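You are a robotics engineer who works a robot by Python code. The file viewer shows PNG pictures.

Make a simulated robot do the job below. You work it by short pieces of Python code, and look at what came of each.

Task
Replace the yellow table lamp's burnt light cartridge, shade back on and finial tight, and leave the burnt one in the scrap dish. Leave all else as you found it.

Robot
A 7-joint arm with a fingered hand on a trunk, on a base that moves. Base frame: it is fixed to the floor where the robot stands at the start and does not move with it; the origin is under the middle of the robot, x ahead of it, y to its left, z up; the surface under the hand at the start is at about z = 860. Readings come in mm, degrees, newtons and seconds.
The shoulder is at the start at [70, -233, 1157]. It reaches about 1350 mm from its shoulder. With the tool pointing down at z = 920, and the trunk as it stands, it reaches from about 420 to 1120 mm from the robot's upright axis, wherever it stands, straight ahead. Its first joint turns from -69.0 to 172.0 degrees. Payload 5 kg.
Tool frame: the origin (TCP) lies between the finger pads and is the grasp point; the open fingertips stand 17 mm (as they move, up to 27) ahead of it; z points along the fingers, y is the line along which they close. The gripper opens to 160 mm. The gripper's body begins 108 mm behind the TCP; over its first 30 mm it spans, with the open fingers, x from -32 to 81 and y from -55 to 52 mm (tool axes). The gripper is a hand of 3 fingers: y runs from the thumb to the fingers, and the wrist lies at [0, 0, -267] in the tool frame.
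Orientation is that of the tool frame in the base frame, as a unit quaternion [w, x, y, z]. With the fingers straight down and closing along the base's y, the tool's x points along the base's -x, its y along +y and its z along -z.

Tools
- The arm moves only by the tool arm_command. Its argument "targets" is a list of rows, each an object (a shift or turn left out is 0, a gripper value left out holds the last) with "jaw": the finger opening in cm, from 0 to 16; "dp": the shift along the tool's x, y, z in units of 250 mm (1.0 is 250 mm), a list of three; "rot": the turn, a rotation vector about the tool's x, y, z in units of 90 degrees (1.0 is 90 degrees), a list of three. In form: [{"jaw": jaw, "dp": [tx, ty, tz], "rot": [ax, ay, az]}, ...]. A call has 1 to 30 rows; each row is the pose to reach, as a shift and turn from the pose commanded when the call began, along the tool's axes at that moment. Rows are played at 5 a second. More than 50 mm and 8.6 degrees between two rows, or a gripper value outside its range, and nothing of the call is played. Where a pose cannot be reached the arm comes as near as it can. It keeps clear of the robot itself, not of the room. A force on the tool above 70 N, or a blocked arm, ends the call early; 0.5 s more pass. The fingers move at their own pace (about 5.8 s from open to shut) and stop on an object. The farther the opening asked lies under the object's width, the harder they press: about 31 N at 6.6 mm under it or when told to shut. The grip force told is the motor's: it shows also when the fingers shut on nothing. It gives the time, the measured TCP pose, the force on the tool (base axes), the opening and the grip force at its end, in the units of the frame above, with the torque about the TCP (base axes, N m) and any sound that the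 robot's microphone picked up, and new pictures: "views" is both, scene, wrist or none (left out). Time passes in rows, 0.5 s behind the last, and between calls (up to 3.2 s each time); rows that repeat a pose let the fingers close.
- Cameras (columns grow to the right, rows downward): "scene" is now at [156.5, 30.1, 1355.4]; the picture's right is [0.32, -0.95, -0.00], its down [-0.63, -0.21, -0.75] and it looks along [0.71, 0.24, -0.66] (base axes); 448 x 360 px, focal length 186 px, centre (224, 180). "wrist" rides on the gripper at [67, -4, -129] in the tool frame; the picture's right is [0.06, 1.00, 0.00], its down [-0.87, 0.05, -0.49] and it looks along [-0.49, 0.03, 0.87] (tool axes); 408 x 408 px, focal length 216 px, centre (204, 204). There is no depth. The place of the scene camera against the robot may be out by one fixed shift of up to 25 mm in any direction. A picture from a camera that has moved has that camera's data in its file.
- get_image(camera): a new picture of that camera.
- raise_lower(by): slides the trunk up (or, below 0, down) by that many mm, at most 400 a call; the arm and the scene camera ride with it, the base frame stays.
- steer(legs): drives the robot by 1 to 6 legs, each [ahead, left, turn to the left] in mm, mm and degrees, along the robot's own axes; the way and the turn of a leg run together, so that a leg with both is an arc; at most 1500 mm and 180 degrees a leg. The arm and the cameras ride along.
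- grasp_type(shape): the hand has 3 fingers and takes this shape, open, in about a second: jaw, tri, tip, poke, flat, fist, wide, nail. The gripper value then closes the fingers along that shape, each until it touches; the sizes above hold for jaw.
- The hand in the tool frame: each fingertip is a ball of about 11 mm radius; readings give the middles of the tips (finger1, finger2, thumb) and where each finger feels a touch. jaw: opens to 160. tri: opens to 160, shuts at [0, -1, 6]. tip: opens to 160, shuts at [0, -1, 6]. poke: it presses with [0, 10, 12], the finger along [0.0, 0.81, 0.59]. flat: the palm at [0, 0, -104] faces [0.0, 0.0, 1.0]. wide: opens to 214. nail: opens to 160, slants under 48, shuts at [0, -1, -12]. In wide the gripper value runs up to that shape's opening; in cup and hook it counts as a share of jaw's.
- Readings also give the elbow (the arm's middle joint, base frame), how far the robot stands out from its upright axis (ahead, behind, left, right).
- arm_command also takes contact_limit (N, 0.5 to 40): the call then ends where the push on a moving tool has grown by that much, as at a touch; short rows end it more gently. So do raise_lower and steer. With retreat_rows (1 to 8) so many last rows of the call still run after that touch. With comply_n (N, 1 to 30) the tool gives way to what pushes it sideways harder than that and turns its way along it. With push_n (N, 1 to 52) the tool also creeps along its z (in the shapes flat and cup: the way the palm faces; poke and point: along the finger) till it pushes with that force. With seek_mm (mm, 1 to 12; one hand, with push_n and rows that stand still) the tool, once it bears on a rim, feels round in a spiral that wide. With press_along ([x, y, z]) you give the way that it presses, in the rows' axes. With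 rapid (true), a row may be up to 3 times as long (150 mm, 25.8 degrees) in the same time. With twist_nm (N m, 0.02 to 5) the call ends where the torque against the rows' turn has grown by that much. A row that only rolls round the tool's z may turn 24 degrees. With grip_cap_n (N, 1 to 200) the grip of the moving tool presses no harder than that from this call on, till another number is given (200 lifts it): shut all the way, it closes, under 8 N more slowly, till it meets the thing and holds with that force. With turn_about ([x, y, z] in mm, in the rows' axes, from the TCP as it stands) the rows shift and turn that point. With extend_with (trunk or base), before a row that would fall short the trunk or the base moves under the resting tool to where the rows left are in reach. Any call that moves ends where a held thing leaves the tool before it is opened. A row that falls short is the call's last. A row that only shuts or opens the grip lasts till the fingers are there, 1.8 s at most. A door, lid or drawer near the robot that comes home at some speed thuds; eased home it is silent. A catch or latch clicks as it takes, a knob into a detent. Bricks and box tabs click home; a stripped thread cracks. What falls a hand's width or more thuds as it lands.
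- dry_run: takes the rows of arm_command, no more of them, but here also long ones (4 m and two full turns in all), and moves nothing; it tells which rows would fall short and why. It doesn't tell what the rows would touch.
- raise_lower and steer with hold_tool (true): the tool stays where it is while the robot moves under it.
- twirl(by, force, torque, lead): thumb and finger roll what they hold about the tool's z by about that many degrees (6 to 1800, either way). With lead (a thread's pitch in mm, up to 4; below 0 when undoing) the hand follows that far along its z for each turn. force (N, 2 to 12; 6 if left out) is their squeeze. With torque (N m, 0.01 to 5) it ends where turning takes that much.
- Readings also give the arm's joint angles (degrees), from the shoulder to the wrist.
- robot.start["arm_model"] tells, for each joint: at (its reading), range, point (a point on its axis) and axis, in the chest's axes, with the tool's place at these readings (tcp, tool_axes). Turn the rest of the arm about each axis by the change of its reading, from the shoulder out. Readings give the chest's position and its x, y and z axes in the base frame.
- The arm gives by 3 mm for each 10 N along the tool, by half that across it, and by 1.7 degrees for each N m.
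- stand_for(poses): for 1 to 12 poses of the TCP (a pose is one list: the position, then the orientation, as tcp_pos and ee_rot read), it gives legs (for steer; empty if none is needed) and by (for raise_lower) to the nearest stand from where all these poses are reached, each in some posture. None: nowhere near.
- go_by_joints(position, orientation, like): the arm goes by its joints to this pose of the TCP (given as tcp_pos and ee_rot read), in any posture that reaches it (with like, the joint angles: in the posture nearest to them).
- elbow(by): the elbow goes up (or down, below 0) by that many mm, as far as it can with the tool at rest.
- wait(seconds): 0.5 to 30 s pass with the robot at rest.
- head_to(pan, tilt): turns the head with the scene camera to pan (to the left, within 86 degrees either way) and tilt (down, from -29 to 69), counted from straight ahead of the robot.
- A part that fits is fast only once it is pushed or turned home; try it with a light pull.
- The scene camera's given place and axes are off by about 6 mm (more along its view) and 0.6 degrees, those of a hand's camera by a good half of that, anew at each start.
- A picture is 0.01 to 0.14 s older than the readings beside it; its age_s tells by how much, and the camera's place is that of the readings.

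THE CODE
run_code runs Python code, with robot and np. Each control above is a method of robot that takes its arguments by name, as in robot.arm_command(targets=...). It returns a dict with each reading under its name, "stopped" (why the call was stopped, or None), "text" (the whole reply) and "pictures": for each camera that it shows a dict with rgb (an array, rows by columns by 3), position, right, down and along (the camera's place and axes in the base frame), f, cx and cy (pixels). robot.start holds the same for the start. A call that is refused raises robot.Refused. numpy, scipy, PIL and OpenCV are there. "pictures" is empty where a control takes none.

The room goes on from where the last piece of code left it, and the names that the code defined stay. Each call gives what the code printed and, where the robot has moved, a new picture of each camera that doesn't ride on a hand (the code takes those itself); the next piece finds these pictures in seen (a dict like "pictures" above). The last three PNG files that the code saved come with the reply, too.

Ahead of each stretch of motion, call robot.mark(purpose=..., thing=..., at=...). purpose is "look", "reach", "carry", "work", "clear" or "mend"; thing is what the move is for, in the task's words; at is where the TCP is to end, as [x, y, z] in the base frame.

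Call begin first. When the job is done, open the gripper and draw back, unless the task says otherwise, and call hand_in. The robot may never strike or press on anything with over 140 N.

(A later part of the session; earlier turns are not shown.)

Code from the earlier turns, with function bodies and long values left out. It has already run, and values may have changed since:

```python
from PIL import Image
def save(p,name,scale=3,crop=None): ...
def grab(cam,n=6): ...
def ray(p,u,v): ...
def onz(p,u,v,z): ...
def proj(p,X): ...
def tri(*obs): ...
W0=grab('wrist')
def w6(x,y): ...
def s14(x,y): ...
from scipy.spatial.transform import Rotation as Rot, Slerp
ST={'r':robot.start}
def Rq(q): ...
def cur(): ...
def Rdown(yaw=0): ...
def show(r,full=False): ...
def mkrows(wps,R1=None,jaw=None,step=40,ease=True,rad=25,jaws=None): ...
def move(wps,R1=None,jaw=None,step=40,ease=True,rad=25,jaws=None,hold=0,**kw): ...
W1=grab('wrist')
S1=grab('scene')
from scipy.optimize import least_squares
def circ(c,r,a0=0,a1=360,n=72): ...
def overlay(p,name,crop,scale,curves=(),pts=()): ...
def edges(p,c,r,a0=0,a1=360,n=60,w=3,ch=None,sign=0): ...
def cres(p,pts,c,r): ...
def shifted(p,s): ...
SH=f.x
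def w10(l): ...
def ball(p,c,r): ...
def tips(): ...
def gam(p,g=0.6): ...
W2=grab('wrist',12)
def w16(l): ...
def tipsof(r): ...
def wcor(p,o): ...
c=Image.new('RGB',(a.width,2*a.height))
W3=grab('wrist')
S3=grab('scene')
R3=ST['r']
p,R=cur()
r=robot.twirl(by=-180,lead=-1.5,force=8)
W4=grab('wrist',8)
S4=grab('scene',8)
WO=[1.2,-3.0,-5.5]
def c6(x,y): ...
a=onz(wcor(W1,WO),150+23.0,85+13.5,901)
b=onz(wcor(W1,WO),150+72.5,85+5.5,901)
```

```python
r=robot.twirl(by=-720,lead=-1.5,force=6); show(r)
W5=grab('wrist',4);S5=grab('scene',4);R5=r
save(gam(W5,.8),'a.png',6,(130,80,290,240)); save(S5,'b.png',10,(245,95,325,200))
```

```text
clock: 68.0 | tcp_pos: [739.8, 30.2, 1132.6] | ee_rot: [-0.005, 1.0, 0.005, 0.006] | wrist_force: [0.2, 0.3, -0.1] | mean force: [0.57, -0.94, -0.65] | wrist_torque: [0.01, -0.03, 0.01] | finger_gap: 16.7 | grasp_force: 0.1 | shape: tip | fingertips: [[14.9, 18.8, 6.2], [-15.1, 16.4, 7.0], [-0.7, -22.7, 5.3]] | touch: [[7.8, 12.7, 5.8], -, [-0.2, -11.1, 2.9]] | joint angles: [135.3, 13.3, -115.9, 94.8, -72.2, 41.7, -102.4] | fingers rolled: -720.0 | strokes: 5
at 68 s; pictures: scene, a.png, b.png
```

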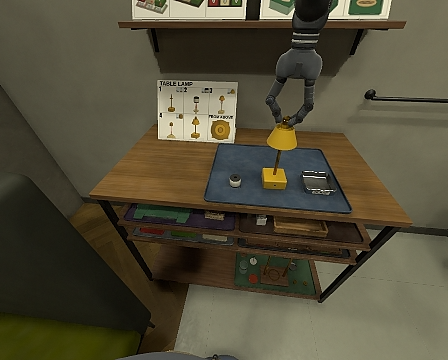

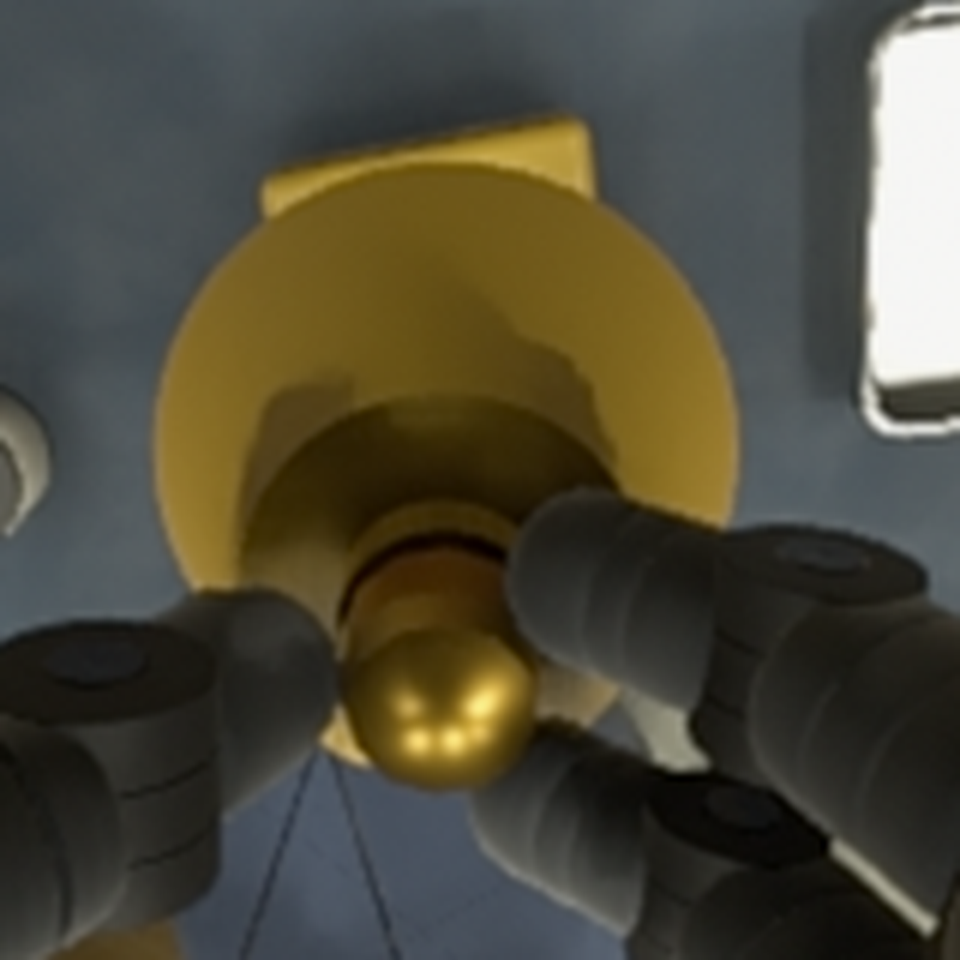

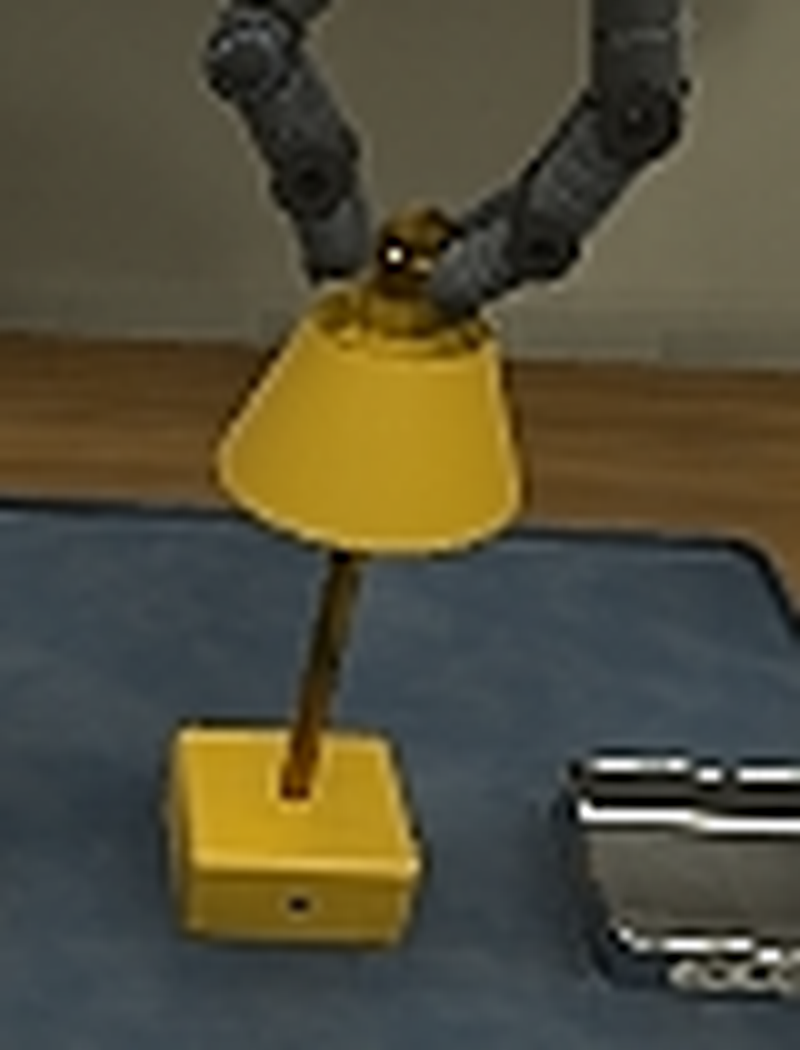

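```python
print(R5['text'])
W5=grab('wrist',10);S5=grab('scene',10)
def side(items,name):
    ims=[]
    for p,crop,sc in items:
        im=Image.fromarray(np.clip(np.asarray(p['rgb']),0,255).astype(np.uint8)).crop(crop); ims.append(im.resize((int(im.width*sc),int(im.height*sc)),Image.BICUBIC))
    c=Image.new('RGB',(sum(i.width for i in ims),max(i.height for i in ims)));x=0
    for i in ims: c.paste(i,(x,0));x+=i.width
    c.save(name)
side([(gam(W4),(178,156,228,222),14),(gam(W5),(178,156,228,222),14)],'a.png')
side([(gam(s,.7),(278,112,295,132),24) for s in (S1,S4,S5)],'b.png')
```

```text
clock: 68.0
tcp_pos: [739.8, 30.2, 1132.6]
ee_rot: [-0.005, 1.0, 0.005, 0.006]
wrist_force: [0.2, 0.3, -0.1]
mean force: [0.57, -0.94, -0.65]
wrist_torque: [0.01, -0.03, 0.01]
finger_gap: 16.7
grasp_force: 0.1
shape: tip
fingertips: [[14.9, 18.8, 6.2], [-15.1, 16.4, 7.0], [-0.7, -22.7, 5.3]]
touch: [[7.8, 12.7, 5.8], -, [-0.2, -11.1, 2.9]]
joint angles: [135.3, 13.3, -115.9, 94.8, -72.2, 41.7, -102.4]
elbow: [474.0, -331.6, 1538.7]
trunk travel left (down, up): [-546.0, 394.0]
robot x, y, heading: [-0.6, 1.5, -0.0]
stands out: [827.0, 280.0, 280.0, 420.0]
chest position: [4.0, -3.3, 1155.1]
chest axes: [[1.0, 0.0001, -0.0045], [-0.0001, 1.0, 0.0021], [0.0045, -0.0021, 1.0]]
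head pan, tilt: [18.8, 41.1]
fingers rolled: -720.0
strokes: 5
at 68 s; pictures: a.png, b.png
```

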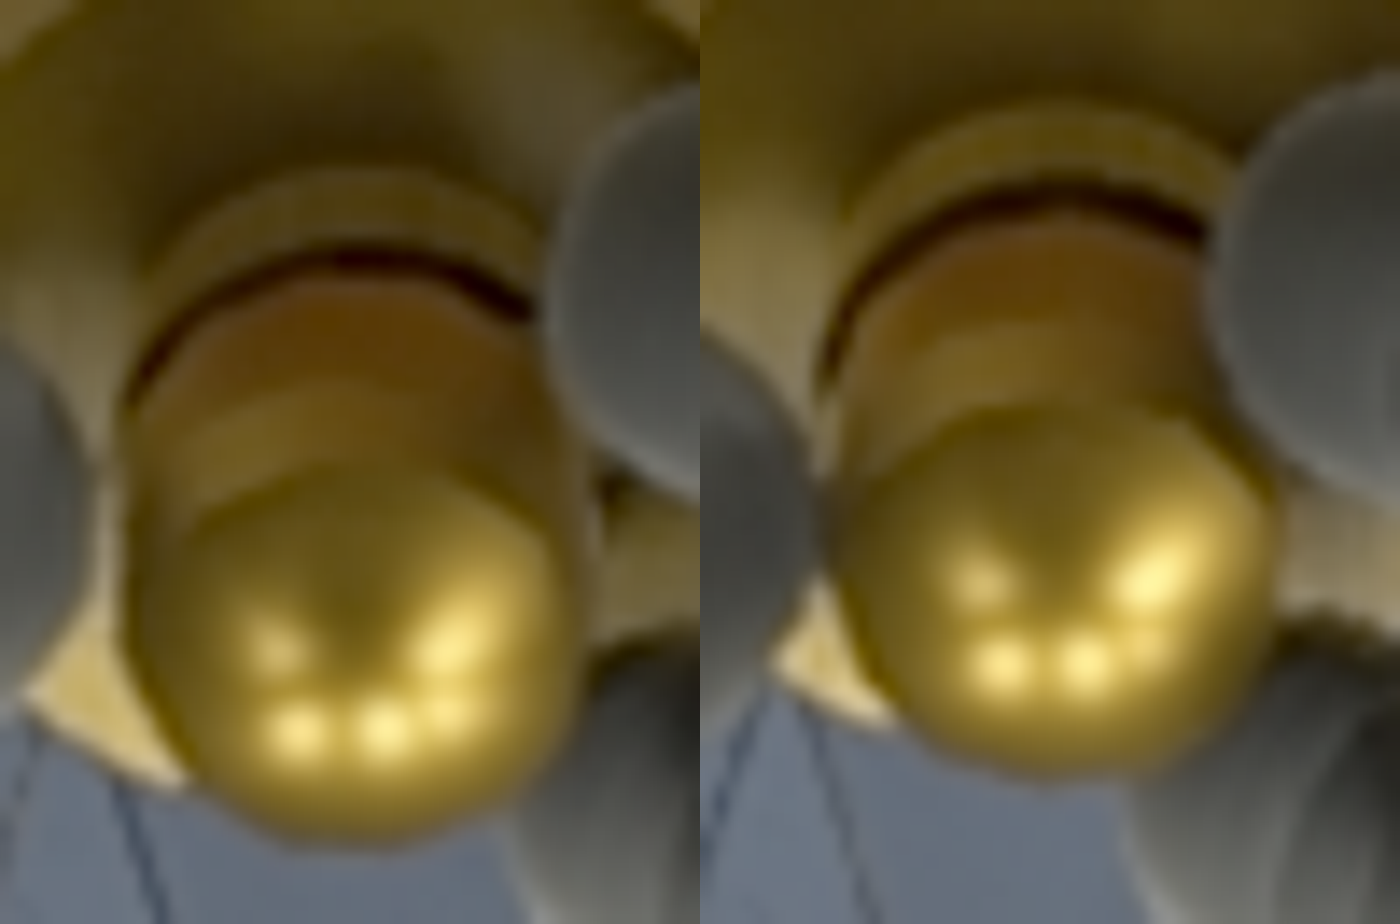

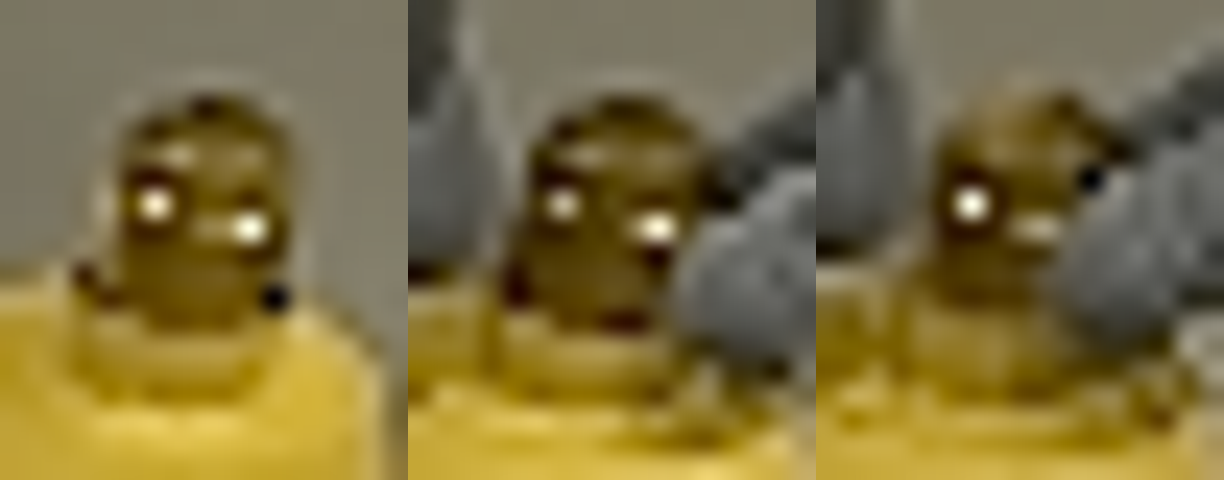

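```python
def atx(p,u,v,x):
    o,d=ray(p,u,v); return o+d*(x-o[0])/d[0]
for P,u,vs in ((W4,355,(165,243,280,382,462,850)),(W5,360,(100,178,220,320,400,783))):
    P=wcor(P,WO); U=178+u/14; V=[156+v/14 for v in vs]
    c=onz(P,U,V[0],1104); x0=c[0]-14
    print(c,[round(atx(P,U,v,x0+dx)[2],1) for v,dx in zip(V[1:],(14,12,12,8,-9))])
```

```text
[ 758.23   30.6  1104.  ] [np.float64(1115.9), np.float64(1115.8), np.float64(1129.0), np.float64(1129.3), np.float64(1136.8)]
[ 756.84   30.21 1104.  ] [np.float64(1116.6), np.float64(1117.3), np.float64(1130.8), np.float64(1131.0), np.float64(1138.2)]
at 68 s; pictures: none, as the robot has not moved
```

```python
r=move([[743.0,31.2,1129.8]],Rdown(180),jaw=22,step=4)
r=robot.twirl(by=-720,lead=-1.0,force=8); show(r)
W6=grab('wrist',6);S6=grab('scene',6);R6=r
side([(gam(W5),(168,150,238,222),10),(gam(W6),(168,150,238,222),10)],'a.png'); save(S6,'b.png',10,(245,95,325,200))
```

```text
clock: 68.8 | tcp_pos: [742.4, 30.5, 1130.3] | ee_rot: [0.002, 1.0, 0.0, 0.001] | wrist_force: [-2.1, -0.3, 0.7] | wrist_torque: [0.02, -0.01, -0.01] | finger_gap: 18.7 | grasp_force: 0.1 | shape: tip | fingertips: [[15.0, 19.6, 6.3], [-14.9, 19.0, 6.6], [-0.5, -22.7, 4.7]] | touch: [-, [-10.7, 10.0, 7.0], -] | joint angles: [137.1, 11.6, -119.5, 94.2, -69.1, 44.0, -101.5] | joints allow a turn about the tool's z of: [270.0, -90.0]
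clock: 118.6 | tcp_pos: [740.0, 28.0, 1131.0] | ee_rot: [-0.001, 1.0, -0.009, -0.005] | wrist_force: [-0.1, 0.4, 0.2] | mean force: [0.61, 1.06, -0.12] | wrist_torque: [0.01, 0.02, 0.03] | finger_gap: 18.7 | grasp_force: 0.1 | shape: tip | fingertips: [[14.6, 18.0, 5.4], [-14.0, 17.2, 5.7], [0.4, -24.8, 5.5]] | joint angles: [133.5, 13.5, -113.9, 93.4, -75.7, 41.6, -102.8] | fingers rolled: -720.0 | strokes: 5
at 119 s; pictures: scene, a.png, b.png
```

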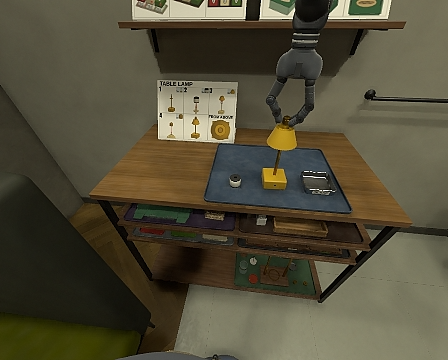

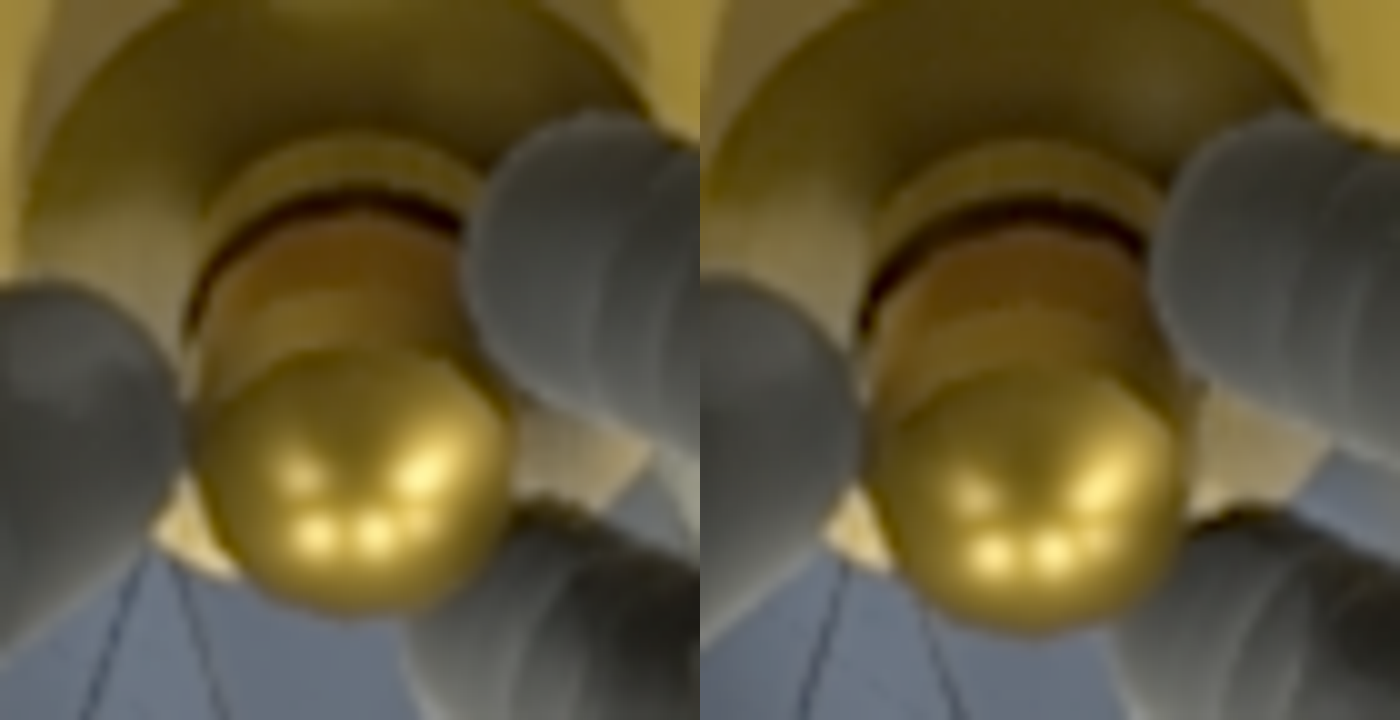

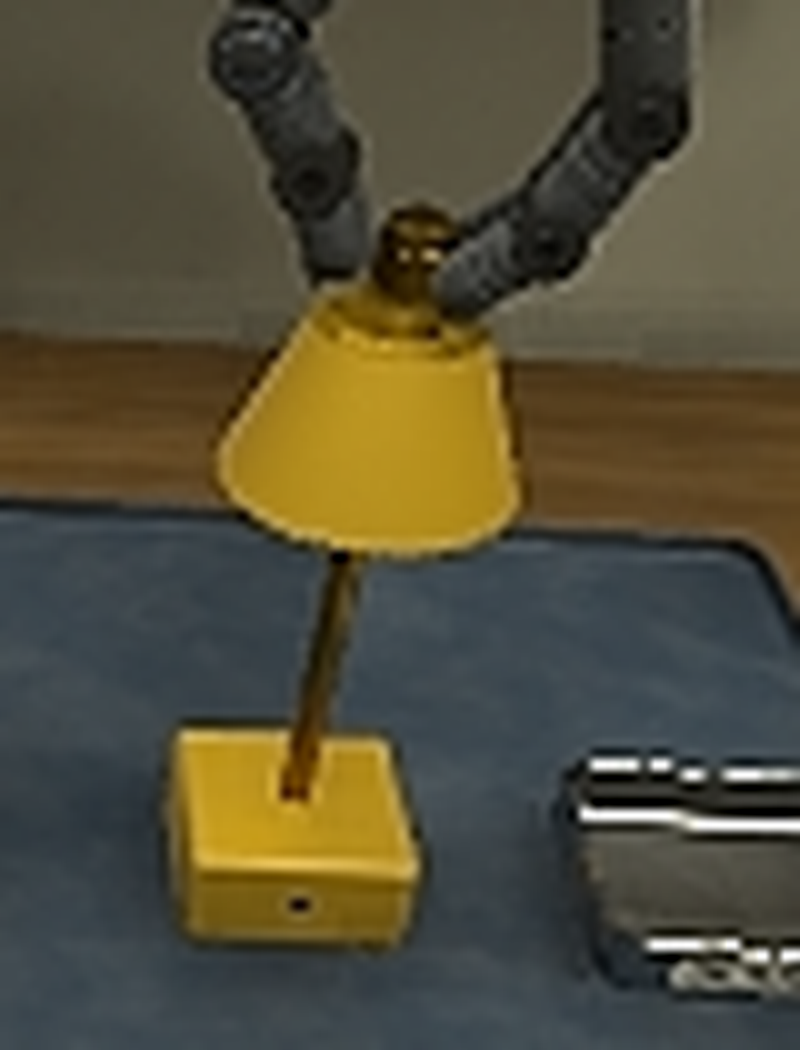

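```python
r=move([[741.8,30.0,1130.0]],Rdown(180),jaw=0,grip_cap_n=12,hold=3)
G1=r
r=move([cur()[0]+[0,0,8]],step=2,ease=False,contact_limit=3,hold=2)
W7=grab('wrist',6);S7=grab('scene',6);R7=r
side([(gam(W6),(168,140,238,222),10),(gam(W7),(168,140,238,222),10)],'a.png'); save(S7,'b.png',10,(245,95,325,200))
```

```text
clock: 119.5 | tcp_pos: [741.6, 29.1, 1130.4] | ee_rot: [0.001, 1.0, -0.001, -0.001] | wrist_force: [-0.8, -1.4, -0.2] | mean force: [-0.98, -1.2, 0.41] | wrist_torque: [-0.04, 0.02, 0.05] | finger_gap: 13.4 | grasp_force: 11.9 | shape: tip | fingertips: [[15.0, 14.9, 6.1], [-14.6, 16.1, 6.4], [-0.4, -19.0, 4.9]] | touch: [[8.1, 10.3, 5.4], [-10.1, 9.8, 6.1], [1.5, -9.7, 4.2]] | joint angles: [134.6, 12.8, -115.6, 93.6, -73.7, 42.0, -103.0] | joints allow a turn about the tool's z of: [270.0, -90.0]
clock: 120.5 | tcp_pos: [741.9, 29.5, 1130.7] | ee_rot: [0.002, 1.0, -0.001, -0.001] | wrist_force: [-1.7, -0.7, -0.5] | wrist_torque: [-0.09, 0.02, 0.03] | finger_gap: 12.5 | grasp_force: 11.7 | shape: tip | fingertips: [[15.0, 14.9, 6.1], [-15.0, 15.6, 7.0], [-0.4, -19.0, 4.9]] | touch: [[7.9, 9.9, 5.0], [-9.7, 8.8, 7.5], [2.4, -10.3, 4.1]] | joint angles: [135.4, 12.4, -116.8, 93.8, -72.3, 42.7, -102.5] | joints allow a turn about the tool's z of: [270.0, -90.0] | stopped in row 3: the force on the tool changed by as much as was asked; the commanded pose now lies on the row's line, as far along as the tool got
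at 121 s; pictures: scene, a.png, b.png
```

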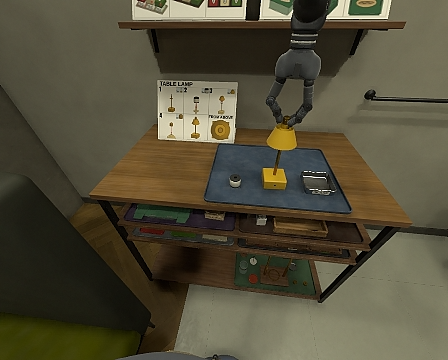

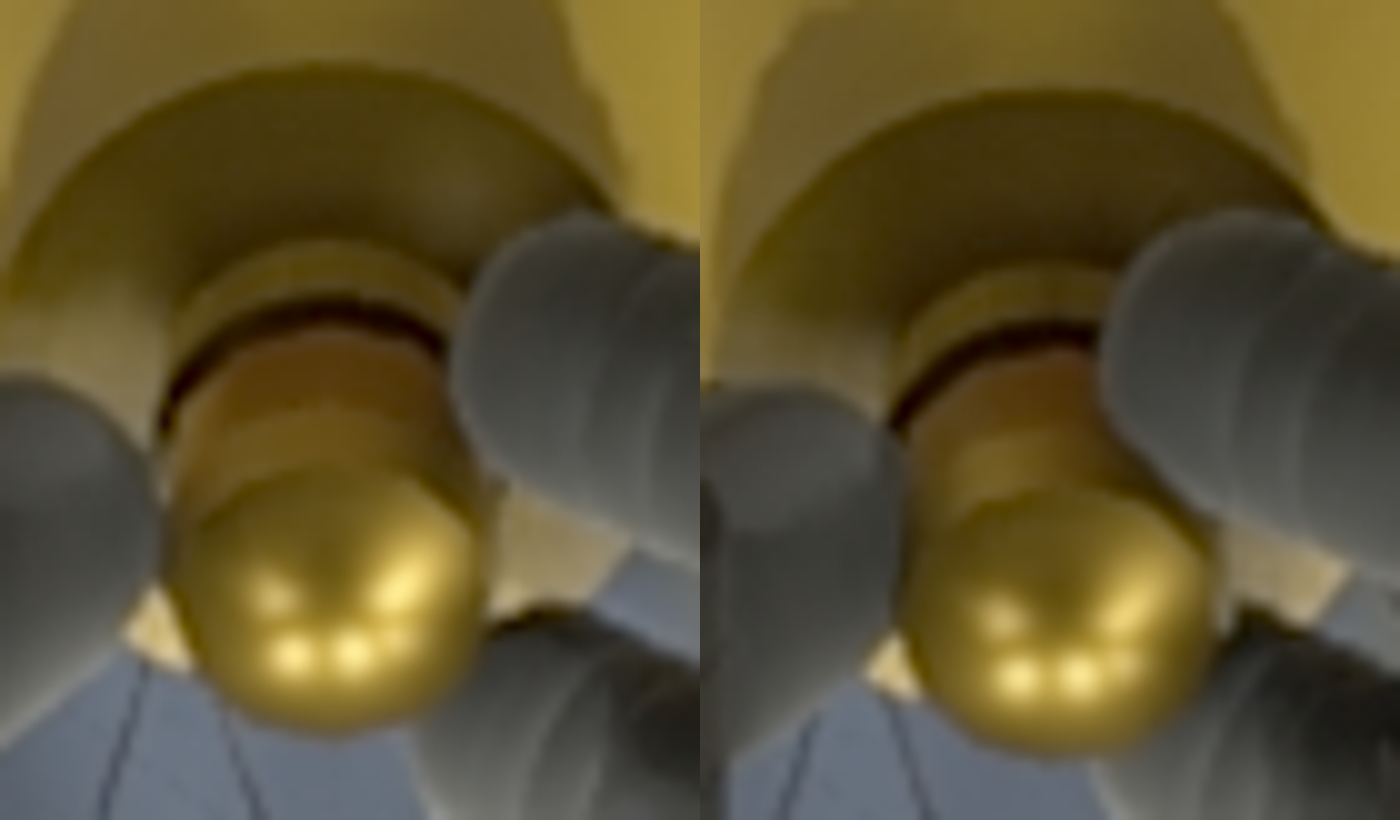

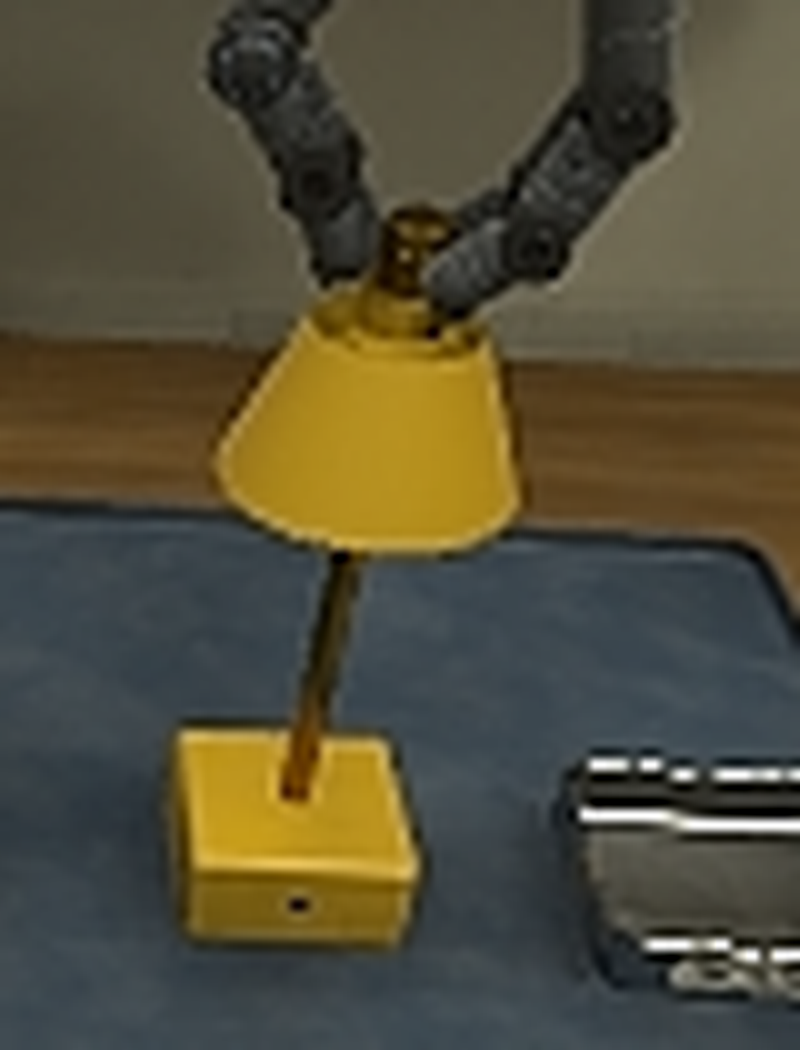

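```python
def roll(ang,dz=0,c=(0,1.4,0),per=22,jaw=None,shift=(0,0,0),pre=(),post=(),**kw):
    # ang about tool z (+ = clockwise from above); dz = rise in mm; shift = base-frame correction
    p0,R0=cur(); n=int(np.ceil(abs(ang)/per)); rows=list(pre); c=np.array(c,float); sh=R0.inv().apply(np.array(shift,float)+[0,0,dz])
    for i in range(1,n+1):
        u=i/n; a=ang*u; d=c-Rot.from_euler('z',a,degrees=True).apply(c)+sh*u
        row={'dp':(d/250).tolist(),'rot':[0,0,a/90]}
        if jaw is not None: row['jaw']=jaw/10
        rows.append(row)
    for j in post: row=dict(rows[-1]); row['jaw']=j/10; rows.append(row)
    r=robot.arm_command(targets=rows,**kw); show(r); return r
def yaw():
    x=cur()[1].apply([-1,0,0]); return np.degrees(np.arctan2(x[1],x[0]))
def cc(P):
    P=np.array(P,float)[:,:2]; A=2*(P[1:]-P[0]); b=(P[1:]**2).sum(1)-(P[0]**2).sum(); c=np.linalg.solve(A,b); return c,np.linalg.norm(P[0]-c)
def gripc():
    c,R=cc(ST['r']['fingertips']); p,Rr=cur(); X=p+Rr.apply([c[0],c[1],6]); print('grip centre tool',c,'R',round(R,2),'base',X,'yaw',round(yaw(),1)); return X
gripc()
r=roll(-80,dz=0.3,shift=(-0.6,-0.3,0),post=(0,0)); gripc()
r=roll(340,pre=[{'jaw':3.2}]); print(yaw())
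W8=grab('wrist',6);S8=grab('scene',6);R8=r
save(gam(W8),'a.png',10,(158,140,248,230)); save(S8,'b.png',10,(245,95,325,200))
```

```text
grip centre tool [-0.32  1.41] R 20.41 base [ 741.56   28.06 1124.71] yaw 179.9
clock: 122.6 | tcp_pos: [739.8, 27.9, 1131.4] | ee_rot: [0.001, 0.767, 0.642, -0.001] | wrist_force: [-1.6, 0.8, -0.5] | mean force: [-1.07, -0.17, -0.11] | wrist_torque: [-0.02, 0.02, -0.02] | finger_gap: 12.3 | grasp_force: 8.6 | shape: tip | fingertips: [[14.4, 14.6, 6.1], [-15.0, 14.3, 6.2], [-0.1, -20.1, 5.4]] | touch: [[8.8, 9.0, 5.2], [-10.9, 8.8, 6.2], [1.0, -11.9, 4.0]] | joint angles: [146.6, 6.4, -134.6, 97.2, -47.4, 51.3, -172.0] | joints allow a turn about the tool's z of: [350.0, -10.0]
grip centre tool [-0.16  0.3 ] R 20.4 base [ 740.07   27.68 1125.4 ] yaw -100.1
clock: 127.5 | tcp_pos: [737.8, 27.8, 1132.3] | ee_rot: [0.0, 0.643, 0.766, 0.0] | wrist_force: [-0.1, -0.5, -0.5] | wrist_torque: [-0.03, 0.02, 0.0] | finger_gap: 31.3 | grasp_force: 0.1 | shape: tip | fingertips: [[15.4, 26.8, 5.8], [-15.6, 26.4, 6.6], [0.0, -27.8, 4.9]] | joint angles: [130.2, 14.6, -108.6, 92.8, -81.2, 38.0, 154.8] | joints allow a turn about the tool's z of: [10.0, -350.0]
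-80.02191544141193
at 128 s; pictures: scene, a.png, b.png
```

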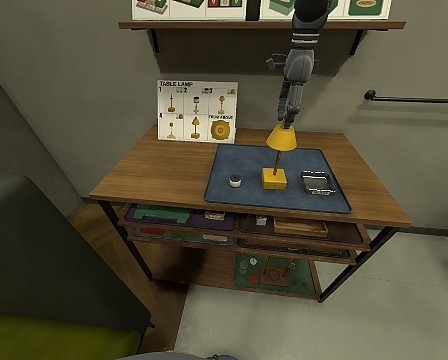

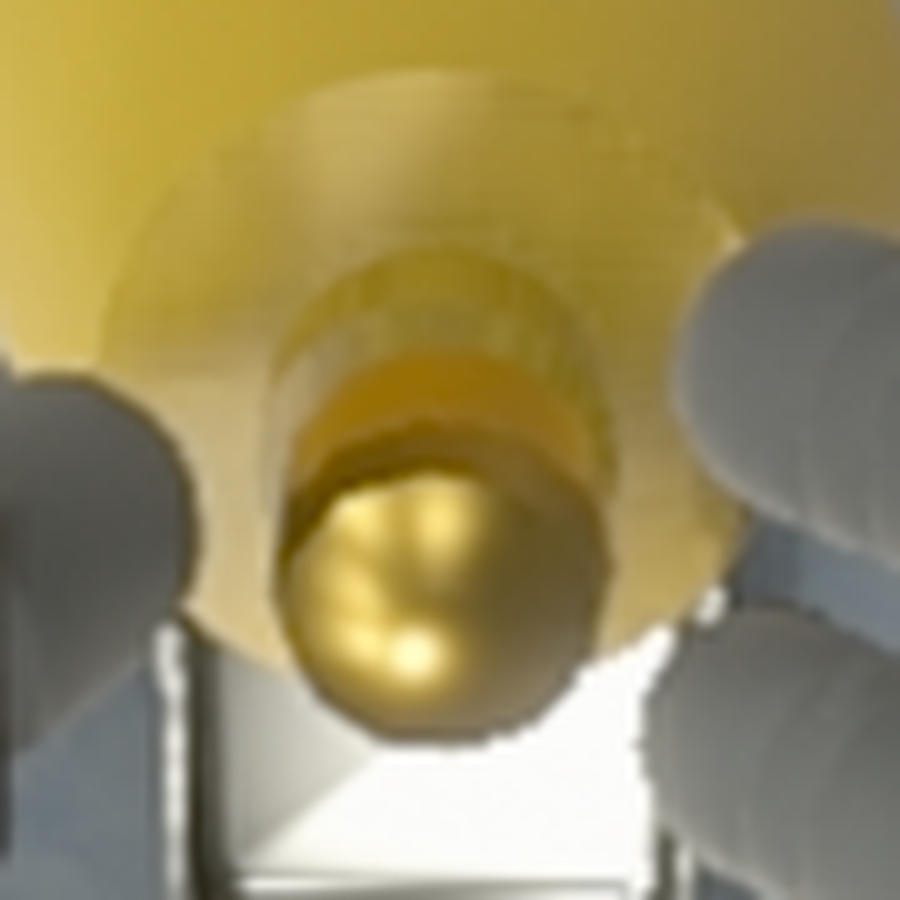

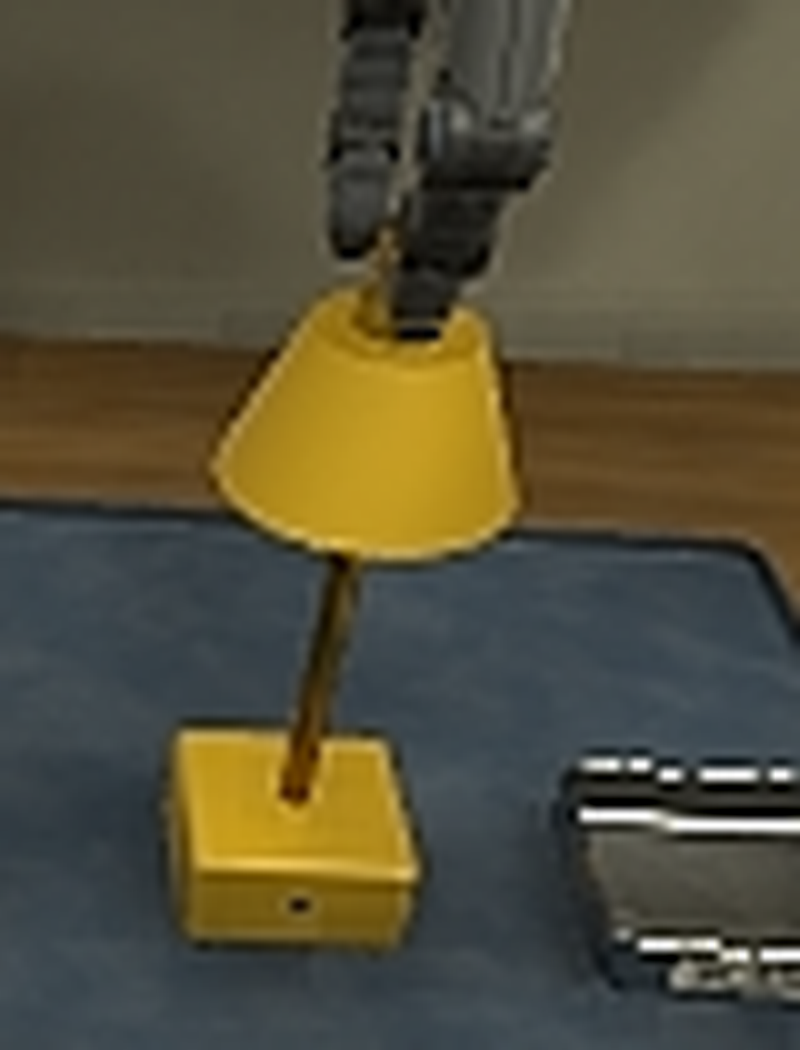

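```python
def camyaw(P): a=P['along']; return np.degrees(np.arctan2(a[1],a[0]))
def fitshade(P,c0=(740,28),z=1046.5):
    P=wcor(P,WO); y=camyaw(P)+180; x=[c0[0],c0[1],50.2]
    for w in (5,2):
        e=np.r_[edges(P,[x[0],x[1],z],x[2],y-90,y-48,n=16,w=w,ch=(1,0,-1),sign=-1),edges(P,[x[0],x[1],z],x[2],y+48,y+90,n=16,w=w,ch=(1,0,-1),sign=-1)]
        f=least_squares(lambda x:cres(P,e,np.array([x[0],x[1],z]),x[2]),x,loss='soft_l1',f_scale=.2); x=f.x
    return x,np.median(abs(f.fun))
for P in (W1,W2,W3,W4,W5,W6,W7,W8): print(round(camyaw(P)),fitshade(P))
P=wcor(W8,WO)
def k(l): return np.array(l)/10+[158,140]
e=k([(100,350),(150,210),(270,105),(440,68),(600,105),(720,210)])
f=least_squares(lambda x:cres(P,e,np.array([x[0],x[1],1103]),x[2]),[740,28,28]);print(f.x); c=f.x
for e in ([(300,440),(355,372),(440,347),(530,370),(585,440)],[(277,560),(300,490),(360,440),(440,422),(530,440),(590,495),(612,570)]):
    f=least_squares(lambda x:cres(P,k(e),np.array([x[2],c[1],x[0]]),x[1]),[1120,12,740]);print(f.x)
```

```text
3 (array([742.83,  26.69,  50.45]), np.float64(0.0526335775920046))
4 (array([743.21,  27.39,  50.38]), np.float64(0.047767375482781205))
3 (array([742.27,  27.33,  50.41]), np.float64(0.09075223419675638))
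-176 (array([743.44,  29.13,  49.87]), np.float64(0.08099433585877591))
-177 (array([741.97,  29.15,  49.92]), np.float64(0.0847246204921106))
-178 (array([743.23,  29.93,  50.12]), np.float64(0.019270007319146742))
-176 (array([742.16,  29.04,  50.26]), np.float64(0.0915710407032968))
-76 (array([739.57,  29.47,  50.31]), np.float64(0.07225172903198995))
[739.33  30.72  27.45]
[1118.35   11.28  739.98]
[1132.51   11.68  740.15]
at 128 s; pictures: none, as the robot has not moved
```

```python
def tcpfor(c,z,y,off=(0,1.0)):
    v=Rdown(y).apply([off[0],off[1],0]); return [c[0]-v[0],c[1]-v[1],z]
r=move([tcpfor((739.8,29.8),1131.5,-80)],Rdown(-80),jaw=0,grip_cap_n=12,hold=3); gripc()
r=roll(-340,dz=1.0,c=(0,1.0,0)); gripc()
r=move([cur()[0]+[0,0,8]],step=2,ease=False,contact_limit=3)
W9=grab('wrist',6);S9=grab('scene',6);R9=r
save(gam(W9),'a.png',10,(158,140,248,230)); save(S9,'b.png',10,(245,95,325,200))
```

```text
clock: 128.8 | tcp_pos: [740.7, 29.6, 1131.7] | ee_rot: [-0.001, 0.643, 0.766, 0.001] | wrist_force: [1.9, 0.6, 0.1] | mean force: [0.46, -0.13, -0.04] | wrist_torque: [-0.02, -0.01, -0.02] | finger_gap: 14.3 | grasp_force: 8.6 | shape: tip | fingertips: [[14.7, 12.4, 7.2], [-14.6, 17.0, 6.2], [0.4, -24.6, 5.3]] | touch: [[8.7, 6.0, 6.5], [-9.4, 8.6, 6.7], [-2.5, -12.4, 4.9]] | joint angles: [131.3, 14.1, -110.5, 92.9, -79.1, 39.1, 155.3] | joints allow a turn about the tool's z of: [10.0, -350.0]
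grip centre tool [-2.6  -2.18] R 22.62 base [ 739.     26.68 1125.69] yaw -80.0
clock: 132.6 | tcp_pos: [741.2, 29.9, 1132.2] | ee_rot: [0.001, 0.765, 0.644, 0.002] | wrist_force: [2.1, -1.5, 0.0] | wrist_torque: [0.03, -0.05, -0.01] | finger_gap: 13.2 | grasp_force: 11.5 | shape: tip | fingertips: [[14.7, 10.9, 5.4], [-15.6, 14.9, 5.5], [-0.3, -21.5, 5.5]] | touch: [[8.4, 6.7, 5.9], [-8.9, 10.1, 6.1], [-2.1, -11.7, 4.5]] | joint angles: [152.9, -0.1, -146.8, 98.8, -26.1, 54.7, -161.8] | joints allow a turn about the tool's z of: [350.0, -10.0]
grip centre tool [-2.27 -0.91] R 20.68 base [ 739.94   27.82 1126.19] yaw -99.8
clock: 133.5 | tcp_pos: [742.3, 29.3, 1131.3] | ee_rot: [0.0, 0.765, 0.644, 0.002] | wrist_force: [3.6, -1.1, -0.6] | wrist_torque: [-0.02, -0.04, 0.0] | finger_gap: 13.1 | grasp_force: 12.7 | shape: tip | fingertips: [[15.2, 11.6, 5.4], [-15.6, 14.9, 5.5], [-0.3, -21.5, 5.5]] | touch: [[7.8, 7.6, 6.6], [-9.0, 9.8, 6.1], [-2.7, -11.9, 4.4]] | joint angles: [152.9, 0.0, -146.8, 98.8, -26.1, 54.7, -161.9] | joints allow a turn about the tool's z of: [350.0, -10.0] | stopped in row 2: the force on the tool changed by as much as was asked; the commanded pose now lies on the row's line, as far along as the tool got
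at 133 s; pictures: scene, a.png, b.png
```

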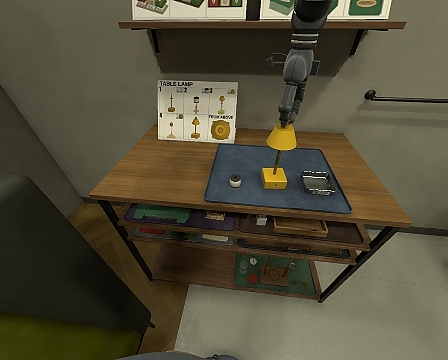

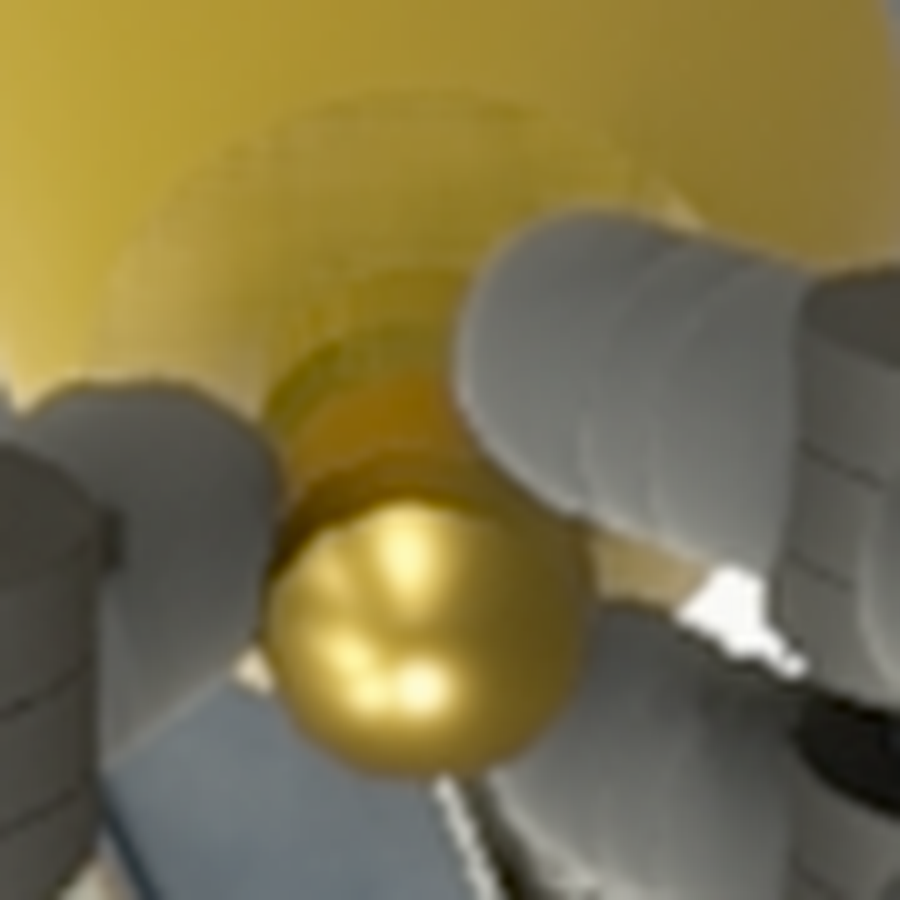

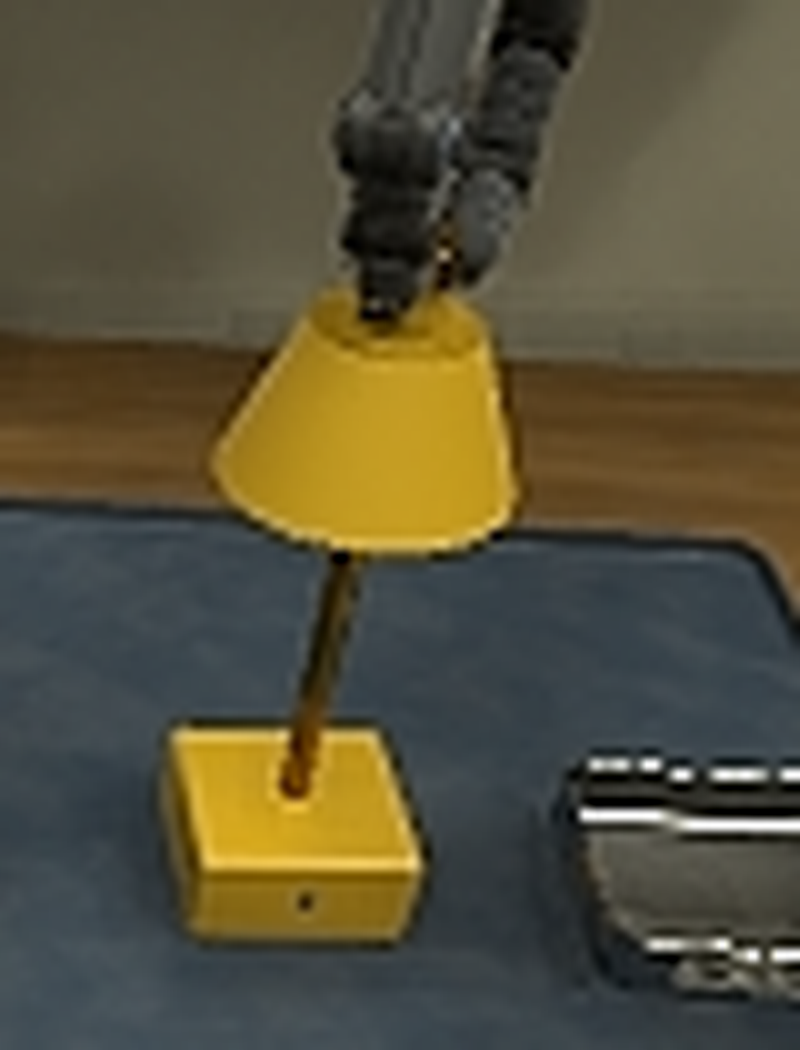

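```python
r=roll(260,pre=[{'jaw':3.0}],c=(0,0,0),shift=(-2,-0.5,1.5)); print(yaw())
W10=grab('wrist',6);R10=r
print(fitshade(W10))
save(gam(W10),'a.png',6,(130,80,290,240))
```

```text
clock: 137.4 | tcp_pos: [739.2, 28.6, 1134.3] | ee_rot: [-0.001, 0.002, 1.0, 0.001] | wrist_force: [-0.3, 0.4, -0.6] | wrist_torque: [0.03, 0.01, 0.02] | finger_gap: 30.3 | grasp_force: 0.1 | shape: tip | fingertips: [[15.0, 25.5, 7.5], [-15.0, 26.2, 6.0], [0.0, -27.4, 4.7]] | joint angles: [130.5, 14.5, -108.9, 92.9, -80.7, 38.4, 75.3] | joints allow a turn about the tool's z of: [90.0, -270.0]
-0.22906822229071871
(array([741.19,  28.97,  50.12]), np.float64(0.0570659775480955))
at 137 s; pictures: scene, a.png
```

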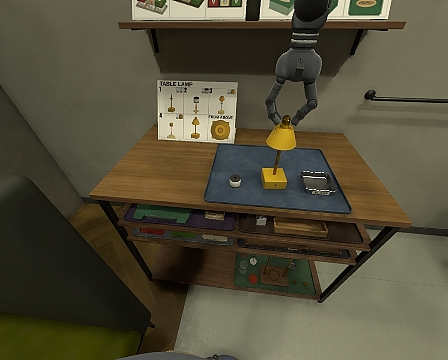

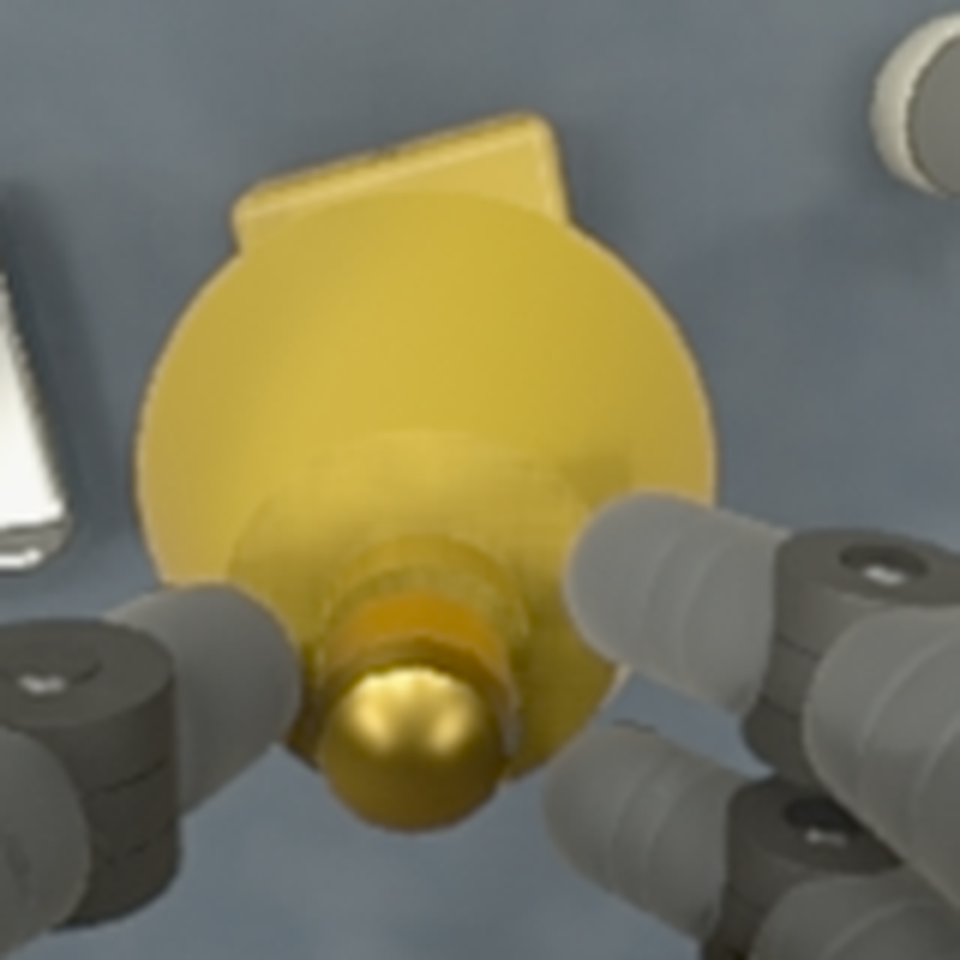

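```python
r=move([[740.8,26.3,1133.2]],Rdown(0),jaw=20,step=4,grip_cap_n=200)
r=robot.twirl(by=-900,lead=-1.0,force=6); show(r)
W11=grab('wrist',6);S11=grab('scene',6);R11=r
save(gam(W11),'a.png',6,(130,80,290,240)); save(S11,'b.png',10,(245,95,325,200))
```

```text
clock: 138.3 | tcp_pos: [740.4, 26.4, 1132.1] | ee_rot: [0.004, 0.001, 1.0, -0.001] | wrist_force: [-0.1, -0.5, 0.5] | wrist_torque: [0.01, -0.02, -0.02] | finger_gap: 20.8 | grasp_force: 4.1 | shape: tip | fingertips: [[14.6, 18.8, 6.2], [-15.0, 21.6, 6.3], [0.7, -23.0, 5.4]] | touch: [-, -, [-3.2, -11.3, 4.4]] | joint angles: [132.7, 13.9, -112.3, 93.6, -77.3, 39.8, 76.0] | joints allow a turn about the tool's z of: [90.0, -270.0]
clock: 147.1 | tcp_pos: [743.9, 30.4, 1137.3] | ee_rot: [0.0, 0.818, 0.575, 0.003] | wrist_force: [-0.7, 1.7, -1.1] | wrist_torque: [0.05, -0.01, 0.01] | finger_gap: 14.4 | grasp_force: 6.0 | shape: tip | fingertips: [[14.9, 10.4, 6.3], [-14.6, 18.2, 5.8], [-0.4, -20.8, 3.9]] | touch: [[6.9, 5.6, 5.1], [-10.7, 11.3, 5.5], [-3.2, -10.6, 5.3]] | joint angles: [150.1, 3.2, -140.8, 97.3, -37.3, 54.0, -157.8] | fingers rolled: -250.0 | strokes: 2 | stopped: it has come off its thread and is still held
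at 147 s; pictures: scene, a.png, b.png
```

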